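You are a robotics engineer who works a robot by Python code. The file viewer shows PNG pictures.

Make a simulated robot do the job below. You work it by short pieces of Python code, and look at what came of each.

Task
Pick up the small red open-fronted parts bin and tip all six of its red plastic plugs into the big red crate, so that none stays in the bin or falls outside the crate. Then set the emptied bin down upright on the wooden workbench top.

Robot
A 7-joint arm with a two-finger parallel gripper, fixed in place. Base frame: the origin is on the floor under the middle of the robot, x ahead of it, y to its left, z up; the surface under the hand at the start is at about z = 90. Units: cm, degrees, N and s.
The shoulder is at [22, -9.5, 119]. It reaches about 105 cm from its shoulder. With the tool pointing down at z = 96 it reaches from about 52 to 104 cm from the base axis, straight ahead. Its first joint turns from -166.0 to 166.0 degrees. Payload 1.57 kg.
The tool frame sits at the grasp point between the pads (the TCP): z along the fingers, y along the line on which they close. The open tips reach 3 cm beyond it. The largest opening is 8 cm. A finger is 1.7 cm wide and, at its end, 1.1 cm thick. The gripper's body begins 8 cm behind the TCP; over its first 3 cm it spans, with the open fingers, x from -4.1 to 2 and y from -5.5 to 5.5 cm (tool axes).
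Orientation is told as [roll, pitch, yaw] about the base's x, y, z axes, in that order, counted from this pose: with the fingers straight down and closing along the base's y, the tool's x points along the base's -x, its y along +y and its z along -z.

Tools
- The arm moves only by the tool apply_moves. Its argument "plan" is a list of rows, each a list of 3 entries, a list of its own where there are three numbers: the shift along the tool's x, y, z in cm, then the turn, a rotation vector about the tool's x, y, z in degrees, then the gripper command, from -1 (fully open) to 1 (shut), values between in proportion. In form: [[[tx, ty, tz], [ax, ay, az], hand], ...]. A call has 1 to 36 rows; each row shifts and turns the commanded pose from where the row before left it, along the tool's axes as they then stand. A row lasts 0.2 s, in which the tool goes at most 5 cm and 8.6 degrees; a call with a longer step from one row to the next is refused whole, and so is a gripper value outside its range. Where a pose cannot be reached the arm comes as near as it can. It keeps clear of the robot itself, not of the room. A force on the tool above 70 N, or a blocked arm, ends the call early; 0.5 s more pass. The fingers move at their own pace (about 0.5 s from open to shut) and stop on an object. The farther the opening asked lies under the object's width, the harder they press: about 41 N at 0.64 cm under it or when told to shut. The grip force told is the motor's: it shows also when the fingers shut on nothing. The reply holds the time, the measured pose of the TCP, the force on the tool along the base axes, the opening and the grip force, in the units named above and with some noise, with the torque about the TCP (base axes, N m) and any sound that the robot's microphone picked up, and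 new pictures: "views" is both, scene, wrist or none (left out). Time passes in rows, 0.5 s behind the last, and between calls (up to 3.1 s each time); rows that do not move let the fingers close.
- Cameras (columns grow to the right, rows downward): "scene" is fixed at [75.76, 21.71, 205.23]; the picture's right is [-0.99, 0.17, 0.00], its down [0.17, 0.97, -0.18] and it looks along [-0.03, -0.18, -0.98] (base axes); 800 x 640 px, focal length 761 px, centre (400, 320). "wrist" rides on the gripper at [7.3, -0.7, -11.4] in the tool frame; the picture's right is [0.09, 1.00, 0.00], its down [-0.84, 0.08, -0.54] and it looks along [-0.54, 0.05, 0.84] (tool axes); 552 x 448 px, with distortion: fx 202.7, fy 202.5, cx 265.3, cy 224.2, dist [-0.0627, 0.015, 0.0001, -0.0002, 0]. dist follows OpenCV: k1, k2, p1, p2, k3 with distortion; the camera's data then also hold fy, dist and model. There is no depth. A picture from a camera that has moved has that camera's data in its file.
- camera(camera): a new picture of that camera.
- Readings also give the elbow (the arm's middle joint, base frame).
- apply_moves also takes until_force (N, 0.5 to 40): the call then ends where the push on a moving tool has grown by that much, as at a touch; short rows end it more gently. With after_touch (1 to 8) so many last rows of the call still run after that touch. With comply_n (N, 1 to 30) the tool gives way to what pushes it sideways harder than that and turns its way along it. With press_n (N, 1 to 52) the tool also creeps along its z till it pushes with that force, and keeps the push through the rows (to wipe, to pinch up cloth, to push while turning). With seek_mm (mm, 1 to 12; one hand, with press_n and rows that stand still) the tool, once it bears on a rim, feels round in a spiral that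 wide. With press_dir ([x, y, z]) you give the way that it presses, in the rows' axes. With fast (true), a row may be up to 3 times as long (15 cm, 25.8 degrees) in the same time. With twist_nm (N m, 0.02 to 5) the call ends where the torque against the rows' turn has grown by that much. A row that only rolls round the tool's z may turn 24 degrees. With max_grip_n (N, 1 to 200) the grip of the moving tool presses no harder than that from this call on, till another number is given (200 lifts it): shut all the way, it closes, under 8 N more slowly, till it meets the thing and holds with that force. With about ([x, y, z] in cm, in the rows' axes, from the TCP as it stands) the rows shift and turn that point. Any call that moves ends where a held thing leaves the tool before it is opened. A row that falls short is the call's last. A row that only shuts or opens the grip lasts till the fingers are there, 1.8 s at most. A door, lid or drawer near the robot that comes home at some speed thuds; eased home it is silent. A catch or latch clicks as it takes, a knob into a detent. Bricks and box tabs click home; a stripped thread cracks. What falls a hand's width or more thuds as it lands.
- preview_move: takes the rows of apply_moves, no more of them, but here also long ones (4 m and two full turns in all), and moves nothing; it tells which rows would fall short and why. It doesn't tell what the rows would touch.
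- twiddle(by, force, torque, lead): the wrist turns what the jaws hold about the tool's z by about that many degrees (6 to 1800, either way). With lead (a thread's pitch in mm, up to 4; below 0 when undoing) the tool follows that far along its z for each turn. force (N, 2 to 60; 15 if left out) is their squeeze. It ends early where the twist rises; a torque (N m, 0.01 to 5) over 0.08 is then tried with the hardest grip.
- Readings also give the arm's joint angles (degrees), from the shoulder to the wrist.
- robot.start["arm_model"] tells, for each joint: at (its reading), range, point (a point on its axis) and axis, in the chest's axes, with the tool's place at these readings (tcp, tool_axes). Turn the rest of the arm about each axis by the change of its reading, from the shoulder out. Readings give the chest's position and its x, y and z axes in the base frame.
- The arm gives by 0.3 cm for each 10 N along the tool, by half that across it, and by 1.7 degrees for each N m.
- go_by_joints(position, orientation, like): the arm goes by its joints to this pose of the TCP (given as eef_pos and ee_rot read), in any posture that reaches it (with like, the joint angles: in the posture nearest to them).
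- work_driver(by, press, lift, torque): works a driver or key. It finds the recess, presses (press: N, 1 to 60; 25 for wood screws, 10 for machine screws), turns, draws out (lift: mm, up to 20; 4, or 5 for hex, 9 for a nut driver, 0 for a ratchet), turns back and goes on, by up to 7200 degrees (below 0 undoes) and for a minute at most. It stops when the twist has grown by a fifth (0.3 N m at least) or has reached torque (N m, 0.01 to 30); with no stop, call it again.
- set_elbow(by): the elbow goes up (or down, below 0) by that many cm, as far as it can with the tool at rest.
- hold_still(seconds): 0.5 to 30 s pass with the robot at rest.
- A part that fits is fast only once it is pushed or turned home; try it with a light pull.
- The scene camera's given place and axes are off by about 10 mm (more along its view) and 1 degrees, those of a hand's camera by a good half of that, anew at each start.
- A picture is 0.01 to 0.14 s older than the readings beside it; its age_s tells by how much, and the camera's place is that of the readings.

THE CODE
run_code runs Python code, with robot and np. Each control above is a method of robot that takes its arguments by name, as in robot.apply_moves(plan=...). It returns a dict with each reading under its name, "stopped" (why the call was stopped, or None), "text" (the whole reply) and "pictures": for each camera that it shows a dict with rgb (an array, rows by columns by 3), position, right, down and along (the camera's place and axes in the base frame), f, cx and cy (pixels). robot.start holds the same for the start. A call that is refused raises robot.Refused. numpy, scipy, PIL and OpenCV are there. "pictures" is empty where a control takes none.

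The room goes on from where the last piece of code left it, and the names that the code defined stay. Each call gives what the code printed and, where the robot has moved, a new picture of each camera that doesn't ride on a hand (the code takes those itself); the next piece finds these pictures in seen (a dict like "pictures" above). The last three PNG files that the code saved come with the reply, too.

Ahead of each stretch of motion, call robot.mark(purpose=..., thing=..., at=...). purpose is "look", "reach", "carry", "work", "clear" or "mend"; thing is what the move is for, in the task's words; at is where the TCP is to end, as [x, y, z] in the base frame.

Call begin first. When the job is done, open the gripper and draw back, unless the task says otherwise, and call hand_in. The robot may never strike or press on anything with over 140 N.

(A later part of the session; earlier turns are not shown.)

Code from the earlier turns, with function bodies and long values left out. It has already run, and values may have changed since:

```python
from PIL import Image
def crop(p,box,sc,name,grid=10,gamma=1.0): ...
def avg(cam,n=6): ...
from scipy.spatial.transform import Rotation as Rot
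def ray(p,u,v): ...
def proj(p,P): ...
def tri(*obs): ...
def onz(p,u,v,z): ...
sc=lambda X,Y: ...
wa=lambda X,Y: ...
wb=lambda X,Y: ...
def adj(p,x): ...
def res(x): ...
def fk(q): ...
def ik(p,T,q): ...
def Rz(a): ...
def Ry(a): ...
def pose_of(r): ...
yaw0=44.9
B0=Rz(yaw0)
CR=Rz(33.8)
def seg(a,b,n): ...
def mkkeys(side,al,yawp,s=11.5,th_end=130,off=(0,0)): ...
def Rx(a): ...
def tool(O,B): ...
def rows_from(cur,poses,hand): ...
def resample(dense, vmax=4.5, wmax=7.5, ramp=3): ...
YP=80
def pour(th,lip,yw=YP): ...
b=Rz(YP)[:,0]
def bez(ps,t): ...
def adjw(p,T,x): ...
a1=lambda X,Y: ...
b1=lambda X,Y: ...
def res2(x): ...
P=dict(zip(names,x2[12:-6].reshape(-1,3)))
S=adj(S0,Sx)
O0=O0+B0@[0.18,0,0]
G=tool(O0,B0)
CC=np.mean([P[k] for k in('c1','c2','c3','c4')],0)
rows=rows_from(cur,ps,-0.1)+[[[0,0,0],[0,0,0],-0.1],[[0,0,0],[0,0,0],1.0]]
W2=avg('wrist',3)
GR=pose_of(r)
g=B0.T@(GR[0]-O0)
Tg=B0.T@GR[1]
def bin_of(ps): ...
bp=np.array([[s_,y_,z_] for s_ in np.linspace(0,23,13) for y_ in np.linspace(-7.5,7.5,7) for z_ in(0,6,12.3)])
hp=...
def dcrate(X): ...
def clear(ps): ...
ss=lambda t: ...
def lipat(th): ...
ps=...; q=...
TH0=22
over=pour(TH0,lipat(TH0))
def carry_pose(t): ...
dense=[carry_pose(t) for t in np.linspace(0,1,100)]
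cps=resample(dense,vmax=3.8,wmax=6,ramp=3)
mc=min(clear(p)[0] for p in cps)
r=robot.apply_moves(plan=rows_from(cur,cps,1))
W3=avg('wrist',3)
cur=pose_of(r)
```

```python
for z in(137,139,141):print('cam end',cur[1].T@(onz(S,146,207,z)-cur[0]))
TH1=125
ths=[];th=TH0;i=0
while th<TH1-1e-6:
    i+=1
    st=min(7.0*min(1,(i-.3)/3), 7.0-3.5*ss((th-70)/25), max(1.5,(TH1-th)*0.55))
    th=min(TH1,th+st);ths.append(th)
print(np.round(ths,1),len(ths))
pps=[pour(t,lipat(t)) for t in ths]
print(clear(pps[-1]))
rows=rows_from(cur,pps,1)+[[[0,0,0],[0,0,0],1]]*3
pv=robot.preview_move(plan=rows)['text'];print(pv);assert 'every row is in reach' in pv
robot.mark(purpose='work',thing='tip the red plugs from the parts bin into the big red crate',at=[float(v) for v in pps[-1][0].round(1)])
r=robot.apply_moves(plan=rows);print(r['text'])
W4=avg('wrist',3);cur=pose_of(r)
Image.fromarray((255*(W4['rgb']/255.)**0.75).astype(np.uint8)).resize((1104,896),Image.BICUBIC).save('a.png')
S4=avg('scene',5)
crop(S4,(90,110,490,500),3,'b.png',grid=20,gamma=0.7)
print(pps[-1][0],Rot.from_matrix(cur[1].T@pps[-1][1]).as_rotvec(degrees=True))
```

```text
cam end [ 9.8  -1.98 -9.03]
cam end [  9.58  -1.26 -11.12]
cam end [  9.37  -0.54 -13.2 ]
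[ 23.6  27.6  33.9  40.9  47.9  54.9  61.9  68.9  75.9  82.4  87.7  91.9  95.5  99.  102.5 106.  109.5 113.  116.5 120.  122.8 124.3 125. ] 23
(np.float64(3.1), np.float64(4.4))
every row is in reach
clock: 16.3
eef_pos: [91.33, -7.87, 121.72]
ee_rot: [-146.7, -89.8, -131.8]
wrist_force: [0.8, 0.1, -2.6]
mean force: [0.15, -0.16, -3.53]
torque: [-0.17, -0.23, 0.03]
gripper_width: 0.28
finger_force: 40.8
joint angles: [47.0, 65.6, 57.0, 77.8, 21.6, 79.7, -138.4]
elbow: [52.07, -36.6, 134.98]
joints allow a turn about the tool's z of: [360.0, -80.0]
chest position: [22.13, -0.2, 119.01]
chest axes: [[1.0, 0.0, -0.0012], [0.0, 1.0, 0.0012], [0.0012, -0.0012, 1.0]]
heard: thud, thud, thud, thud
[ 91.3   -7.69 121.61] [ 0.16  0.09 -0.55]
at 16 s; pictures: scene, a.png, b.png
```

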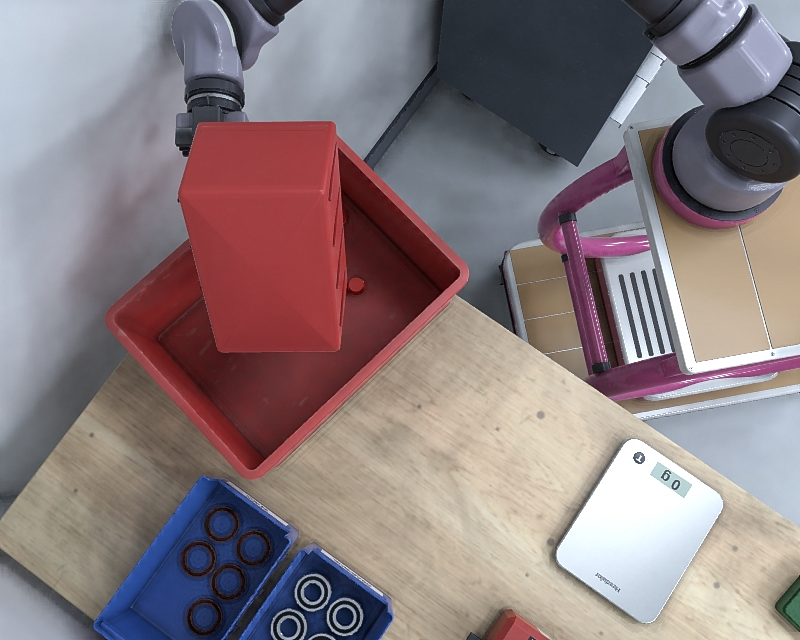

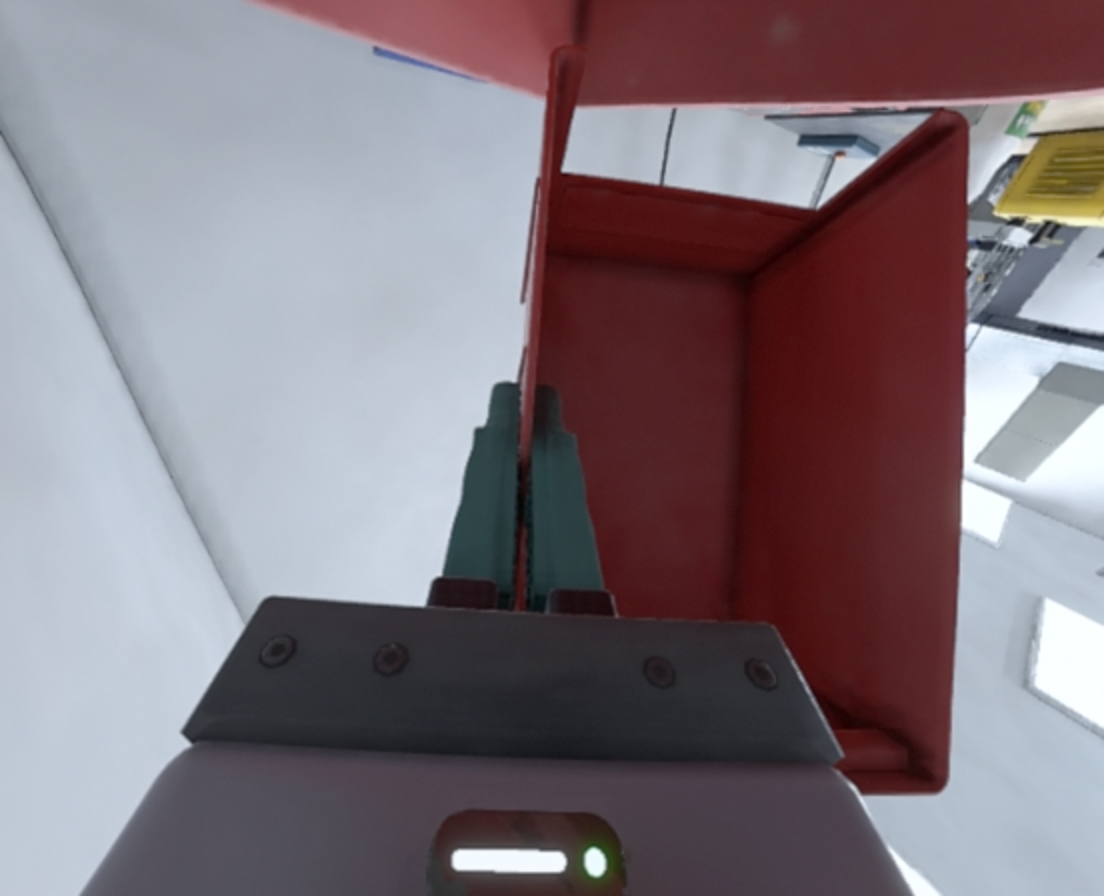

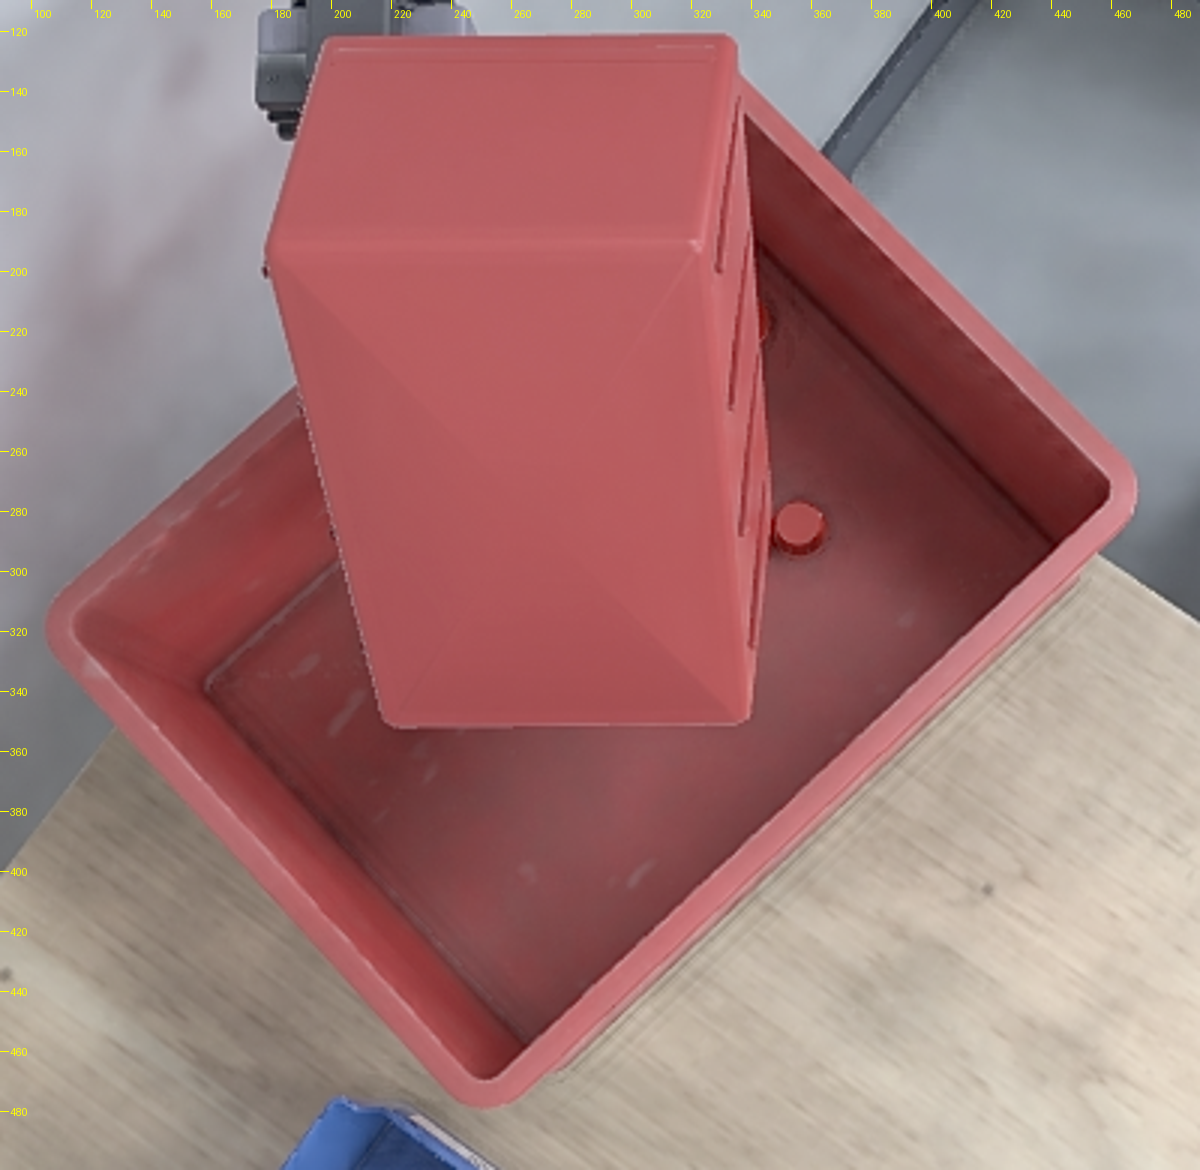

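```python
hov=(GR[0]+[0,0,1.2],GR[1])
E0=pps[-1]
def back_pose(t):
    ctrl=[E0[0],E0[0]+[0,7,9],np.array([86,6,129.]),GR[0]+[4,-3,29],GR[0]+[0,0,24],GR[0]+[0,0,12],hov[0]]
    u=min(1,t/0.72)
    B=Rz(YP+(yaw0-YP)*ss((t-.2)/.65))@Ry(-TH1*(1-u)**1.6)
    return bez(ctrl,t),B@Tg
dense=[back_pose(t) for t in np.linspace(0,1,150)]
bps=resample(dense,vmax=3.8,wmax=7.3,ramp=3)
q=np.array(r['joint angles'])
for ps in bps:
    q,e=ik(*ps,q);O,B=bin_of(ps);print(ps[0],[float(v) for v in clear(ps)],round((O+bp@B.T)[:,2].min(),1),round(np.degrees(np.arccos(min(1,B[2,2])))),q.round(),round(e,3))
rows=rows_from(cur,bps,1);print(len(rows))
print(robot.preview_move(plan=rows)['text'])
```

```text
[ 91.29  -7.43 121.93] [3.3, 5.0] 110.6 123 [  47.   65.   57.   78.   21.   79. -138.] 0.0
[ 91.26  -6.81 122.68] [3.7, 6.4] 111.0 119 [  46.   62.   55.   78.   20.   78. -135.] 0.0
[ 91.13  -5.79 123.74] [4.3, 8.7] 111.6 113 [  44.   57.   53.   78.   19.   76. -131.] 0.0
[ 90.86  -4.62 124.77] [5.1, 11.2] 112.4 106 [  42.   52.   50.   78.   16.   75. -127.] 0.0
[ 90.45  -3.39 125.65] [5.8, 13.6] 113.2 98 [  39.   48.   47.   78.   13.   75. -122.] 0.0
[ 89.89  -2.1  126.39] [6.7, 15.9] 114.0 91 [  35.   44.   44.   78.    9.   75. -117.] 0.0
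[ 89.17  -0.72 127.  ] [6.3, 18.2] 113.6 84 [  32.   40.   41.   78.    5.   75. -112.] 0.0
[ 88.29   0.75 127.49] [5.7, 20.3] 113.0 77 [  27.   37.   38.   78.   -0.   76. -107.] 0.0
[ 87.25   2.3  127.85] [5.3, 22.3] 112.6 69 [  23.   34.   35.   77.   -6.   77. -102.] 0.0
[ 86.04   3.94 128.08] [4.9, 24.2] 112.3 62 [ 17.  32.  32.  78. -12.  79. -96.] 0.0
[ 84.69   5.66 128.19] [4.7, 25.8] 112.1 55 [ 12.  30.  29.  78. -18.  81. -91.] 0.0
[ 83.21   7.45 128.16] [4.6, 27.2] 112.0 48 [  6.  29.  27.  78. -25.  84. -84.] 0.0
[ 81.61   9.27 127.99] [4.7, 28.4] 112.0 41 [  0.  28.  24.  77. -31.  88. -79.] 0.0
[ 79.93  11.13 127.66] [4.7, 29.2] 112.0 34 [ -5.  29.  22.  77. -38.  93. -73.] 0.0
[ 78.18  13.   127.15] [4.8, 27.9] 112.1 28 [-11.  30.  20.  76. -44.  99. -69.] 0.0
[ 76.38  14.85 126.41] [4.8, 26.5] 112.2 21 [-16.  32.  18.  74. -49. 106. -66.] 0.0
[ 74.57  16.68 125.38] [4.7, 24.8] 112.0 15 [-20.  34.  16.  73. -54. 114. -63.] 0.0
[ 72.74  18.46 123.93] [5.1, 23.0] 111.6 9 [-24.  37.  15.  71. -58. 121. -61.] 0.0
[ 70.91  20.22 121.79] [6.5, 20.7] 110.5 4 [-27.  40.  13.  70. -60. 127. -58.] 0.0
[ 69.3   21.7  118.75] [8.5, 18.1] 108.3 0 [-29.  43.  13.  71. -58. 128. -53.] 0.0
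[ 68.27  22.63 115.27] [10.4, 15.7] 104.8 0 [-29.  44.  14.  73. -53. 122. -45.] 0.0
[ 67.71  23.11 111.59] [11.4, 13.4] 101.1 0 [-28.  46.  14.  76. -49. 116. -39.] 0.0
[ 67.47  23.32 107.85] [11.7, 11.8] 97.4 0 [-28.  49.  15.  77. -47. 110. -36.] 0.0
[ 67.4   23.37 104.47] [11.8, 11.0] 94.0 0 [-28.  51.  15.  78. -46. 106. -33.] 0.0
[ 67.39  23.38 102.35] [11.8, 10.9] 91.9 0 [-28.  53.  15.  78. -45. 104. -31.] 0.0
[ 67.39  23.38 101.47] [11.8, 10.9] 91.0 0 [-28.  54.  15.  78. -45. 103. -31.] 0.0
26
every row is in reach
at 16 s; pictures: scene
```

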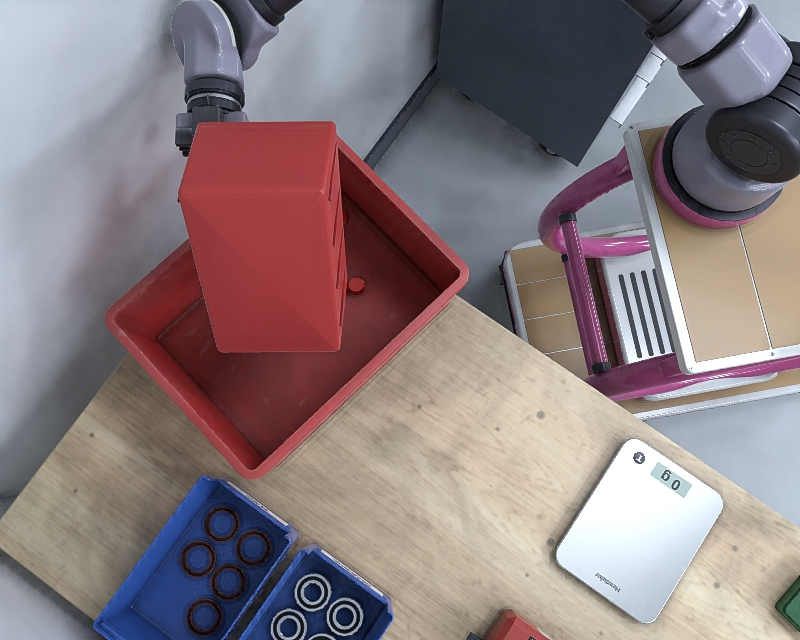

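```python
robot.mark(purpose='carry',thing='emptied red parts bin, to the wooden workbench top',at=[float(v) for v in GR[0].round(1)])
r=robot.apply_moves(plan=rows);print(r['text'])
W5=avg('wrist',3);cur=pose_of(r)
Image.fromarray((255*(W5['rgb']/255.)**0.75).astype(np.uint8)).resize((1104,896),Image.BICUBIC).save('a.png')
S5=avg('scene',5)
crop(S5,(90,110,490,500),3,'b.png',grid=20,gamma=0.7)
print(hov[0],Rot.from_matrix(cur[1].T@hov[1]).as_rotvec(degrees=True))
```

```text
clock: 22.6
eef_pos: [67.37, 23.59, 101.26]
ee_rot: [1.7, 34.6, 45.7]
wrist_force: [-0.3, 0.1, -4.0]
torque: [-0.19, -0.18, -0.03]
gripper_width: 0.28
finger_force: 41.2
joint angles: [-29.0, 53.5, 14.1, 78.2, -43.9, 101.9, -30.7]
elbow: [53.99, 9.91, 141.52]
joints allow a turn about the tool's z of: [300.0, -150.0]
chest position: [22.36, 0.2, 118.96]
chest axes: [[1.0, 0.0, -0.0011], [0.0, 1.0, -0.0003], [0.0011, 0.0003, 1.0]]
[ 67.39  23.38 101.47] [-0.1   0.3   0.01]
at 23 s; pictures: scene, a.png, b.png
```

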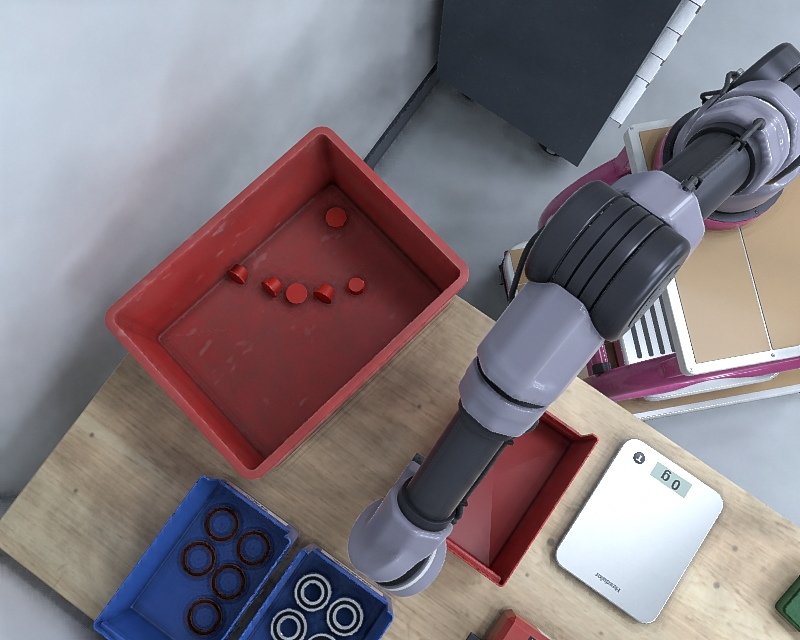

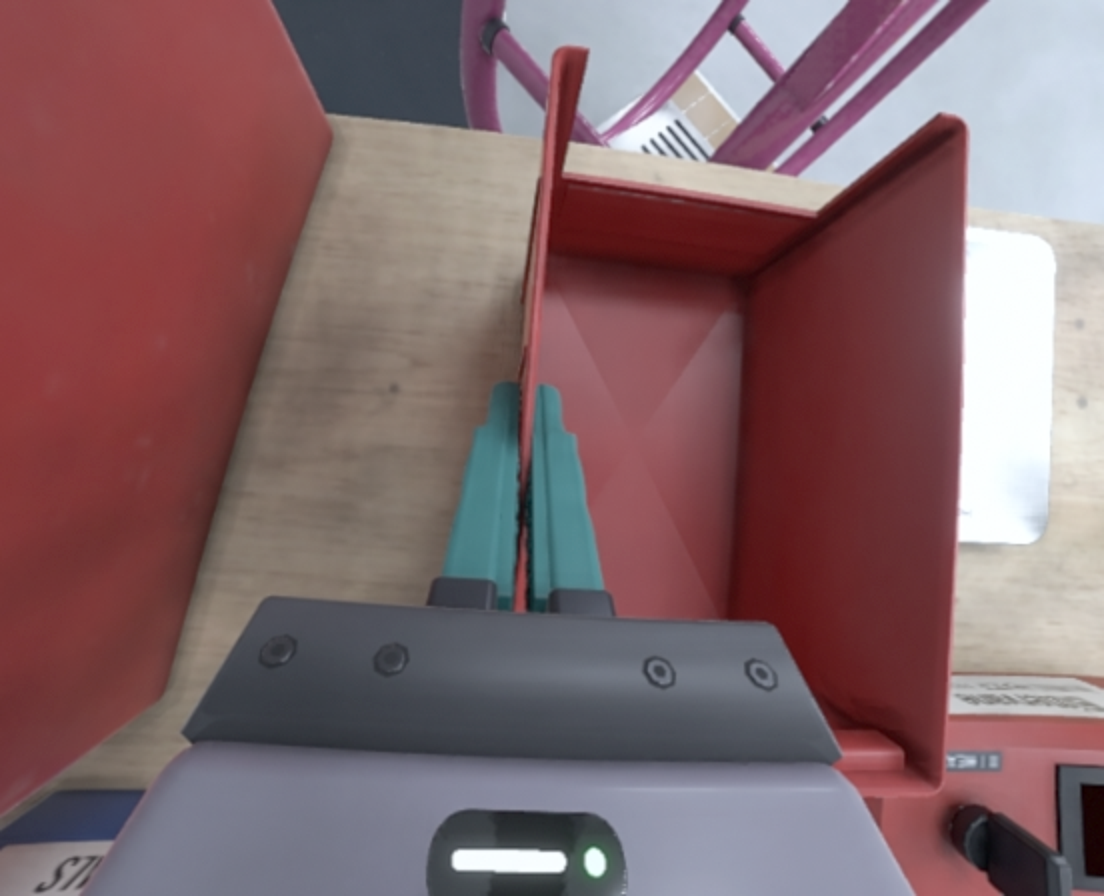

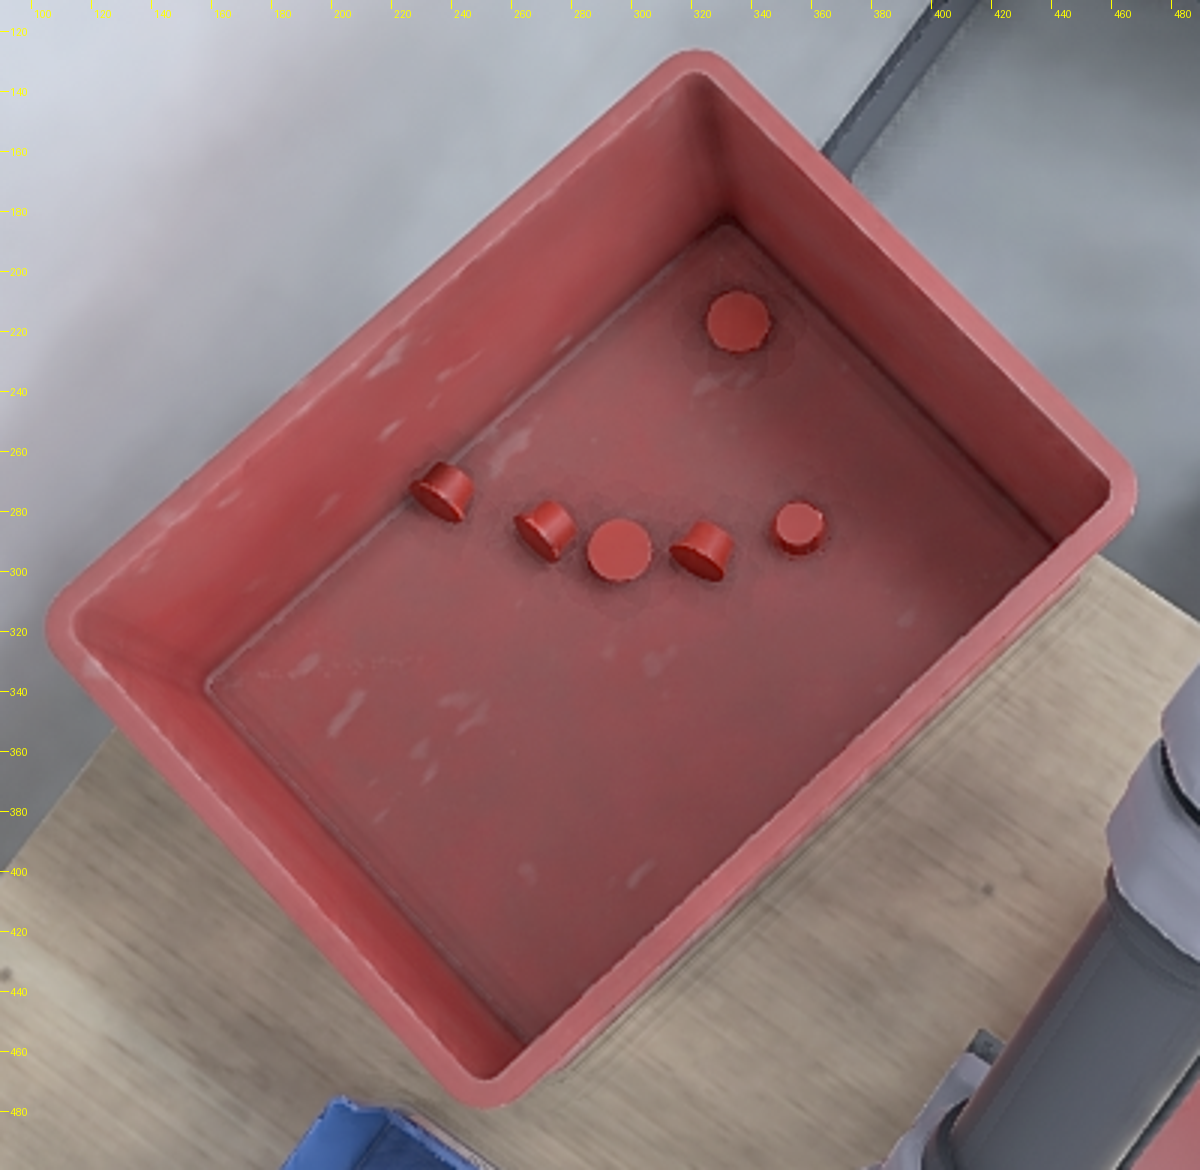

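```python
robot.mark(purpose='carry',thing='emptied red parts bin, to the wooden workbench top',at=[float(v) for v in GR[0].round(1)])
ps=[(cur[0]-[0,0,d],cur[1]) for d in(0.4,0.7,0.9,1.05,1.2)]
r=robot.apply_moves(plan=rows_from(cur,ps,1),until_force=3);print(r['text']);cur=pose_of(r)
```

```text
clock: 24.0
eef_pos: [67.67, 23.76, 100.31]
ee_rot: [1.8, 34.9, 45.7]
wrist_force: [-0.1, -0.5, -0.9]
torque: [-0.29, 0.07, -0.01]
gripper_width: 0.28
finger_force: 41.1
joint angles: [-29.1, 54.7, 13.9, 77.5, -43.9, 101.6, -30.7]
elbow: [54.62, 9.49, 140.92]
joints allow a turn about the tool's z of: [300.0, -150.0]
chest position: [22.35, 0.2, 118.96]
chest axes: [[1.0, 0.0, -0.0011], [0.0, 1.0, -0.0003], [0.0011, 0.0003, 1.0]]
at 24 s; pictures: scene
```

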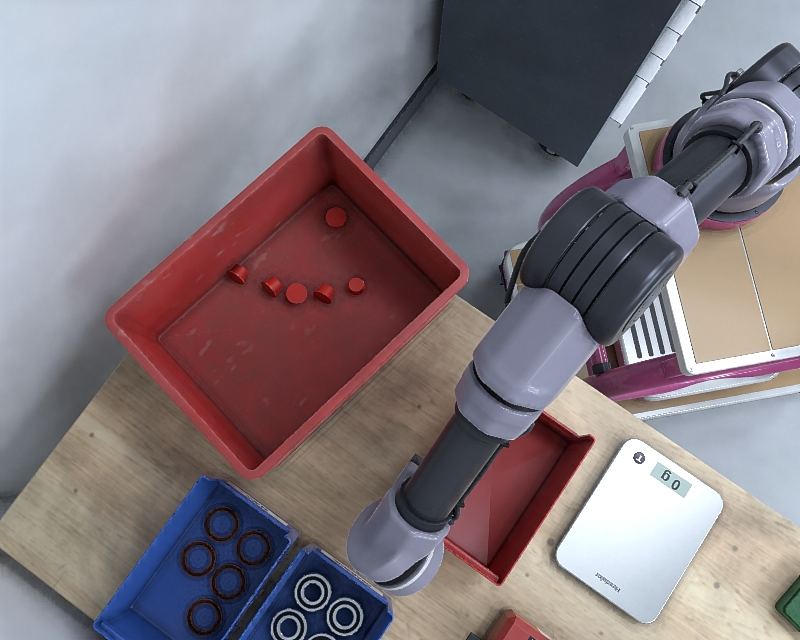

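```python
end=(cur[0]-cur[1][:,2]*6+[0,0,13],cur[1])
ctrl=[cur[0],cur[0]-cur[1][:,2]*6+[0,0,1.5],end[0]]
ps=resample([(bez(ctrl,t),cur[1]) for t in np.linspace(0,1,40)],vmax=4,ramp=2.5)
rows=[[[0,0,0],[0,0,0],-1]]+rows_from(cur,ps,-1)
pv=robot.preview_move(plan=rows)['text'];print(pv);assert 'every row is in reach' in pv
robot.mark(purpose='clear',thing='emptied red parts bin',at=[float(v) for v in end[0].round(1)])
r=robot.apply_moves(plan=rows);print(r['text']);cur=pose_of(r)
W6=avg('wrist',3)
Image.fromarray((255*(W6['rgb']/255.)**0.8).astype(np.uint8)).resize((1104,896),Image.BICUBIC).save('a.png')
```

```text
every row is in reach
clock: 26.7
eef_pos: [70.04, 26.08, 118.22]
ee_rot: [1.9, 34.8, 45.5]
wrist_force: [0.1, 0.3, -0.5]
torque: [0.01, 0.02, -0.02]
gripper_width: 7.98
finger_force: 0.1
joint angles: [-32.4, 47.6, 10.3, 61.8, -58.3, 134.5, -53.0]
elbow: [50.98, 9.92, 145.09]
joints allow a turn about the tool's z of: [290.0, -120.0]
chest position: [22.35, 0.2, 118.96]
chest axes: [[1.0, 0.0, -0.0011], [0.0, 1.0, -0.0004], [0.0011, 0.0004, 1.0]]
at 27 s; pictures: scene, a.png
```

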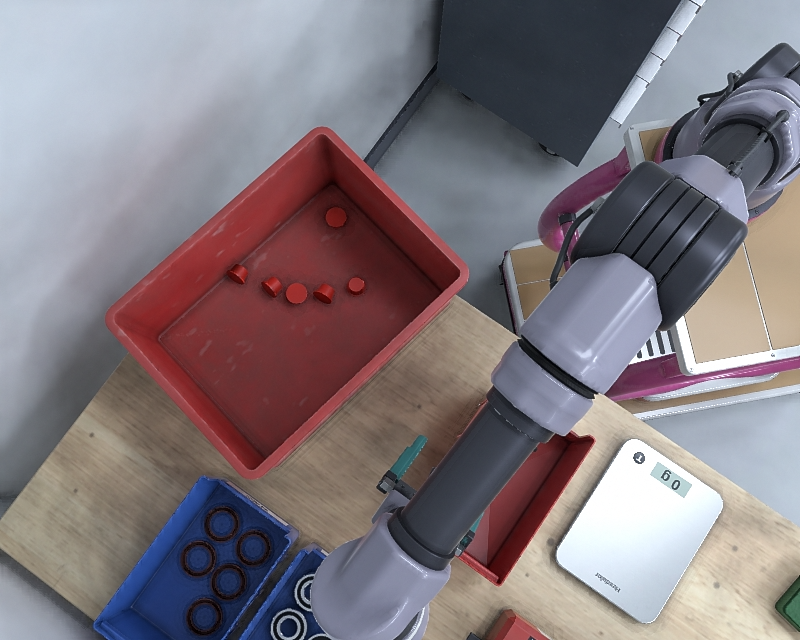

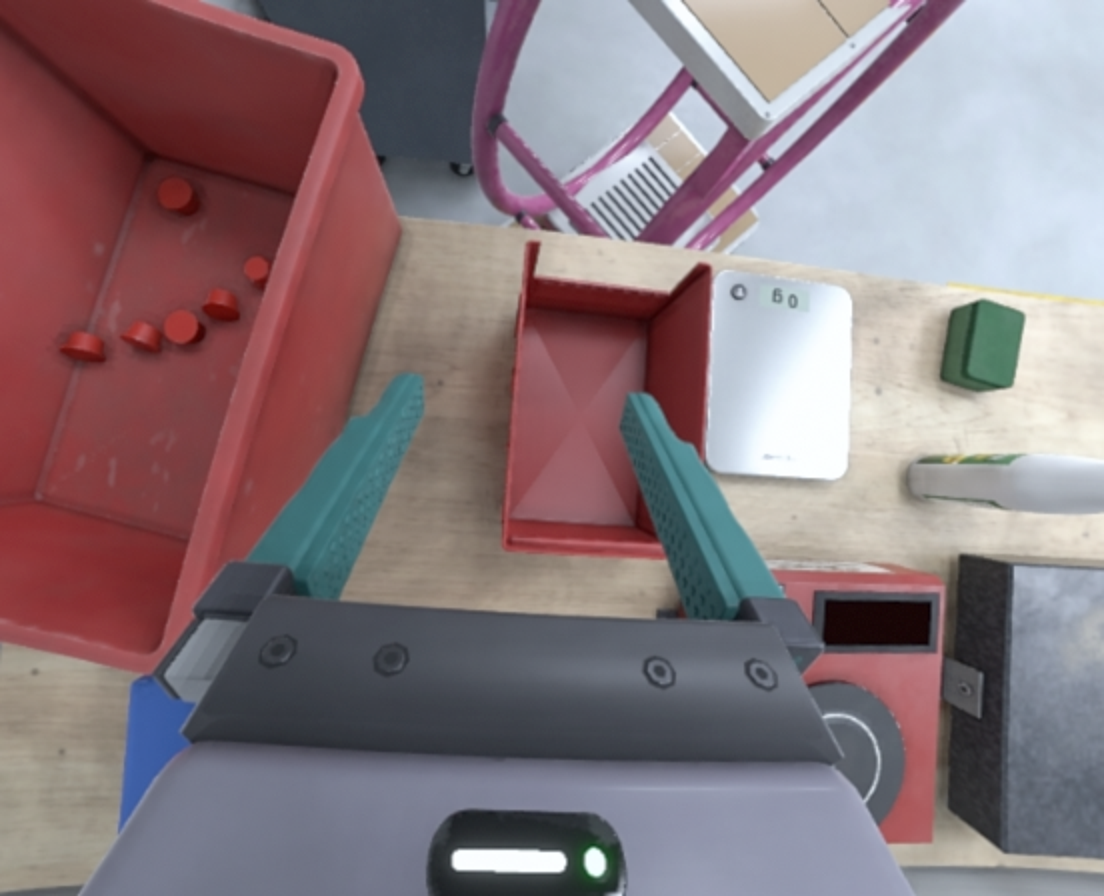

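Request:
hand_in()

```text
Handed in.
```

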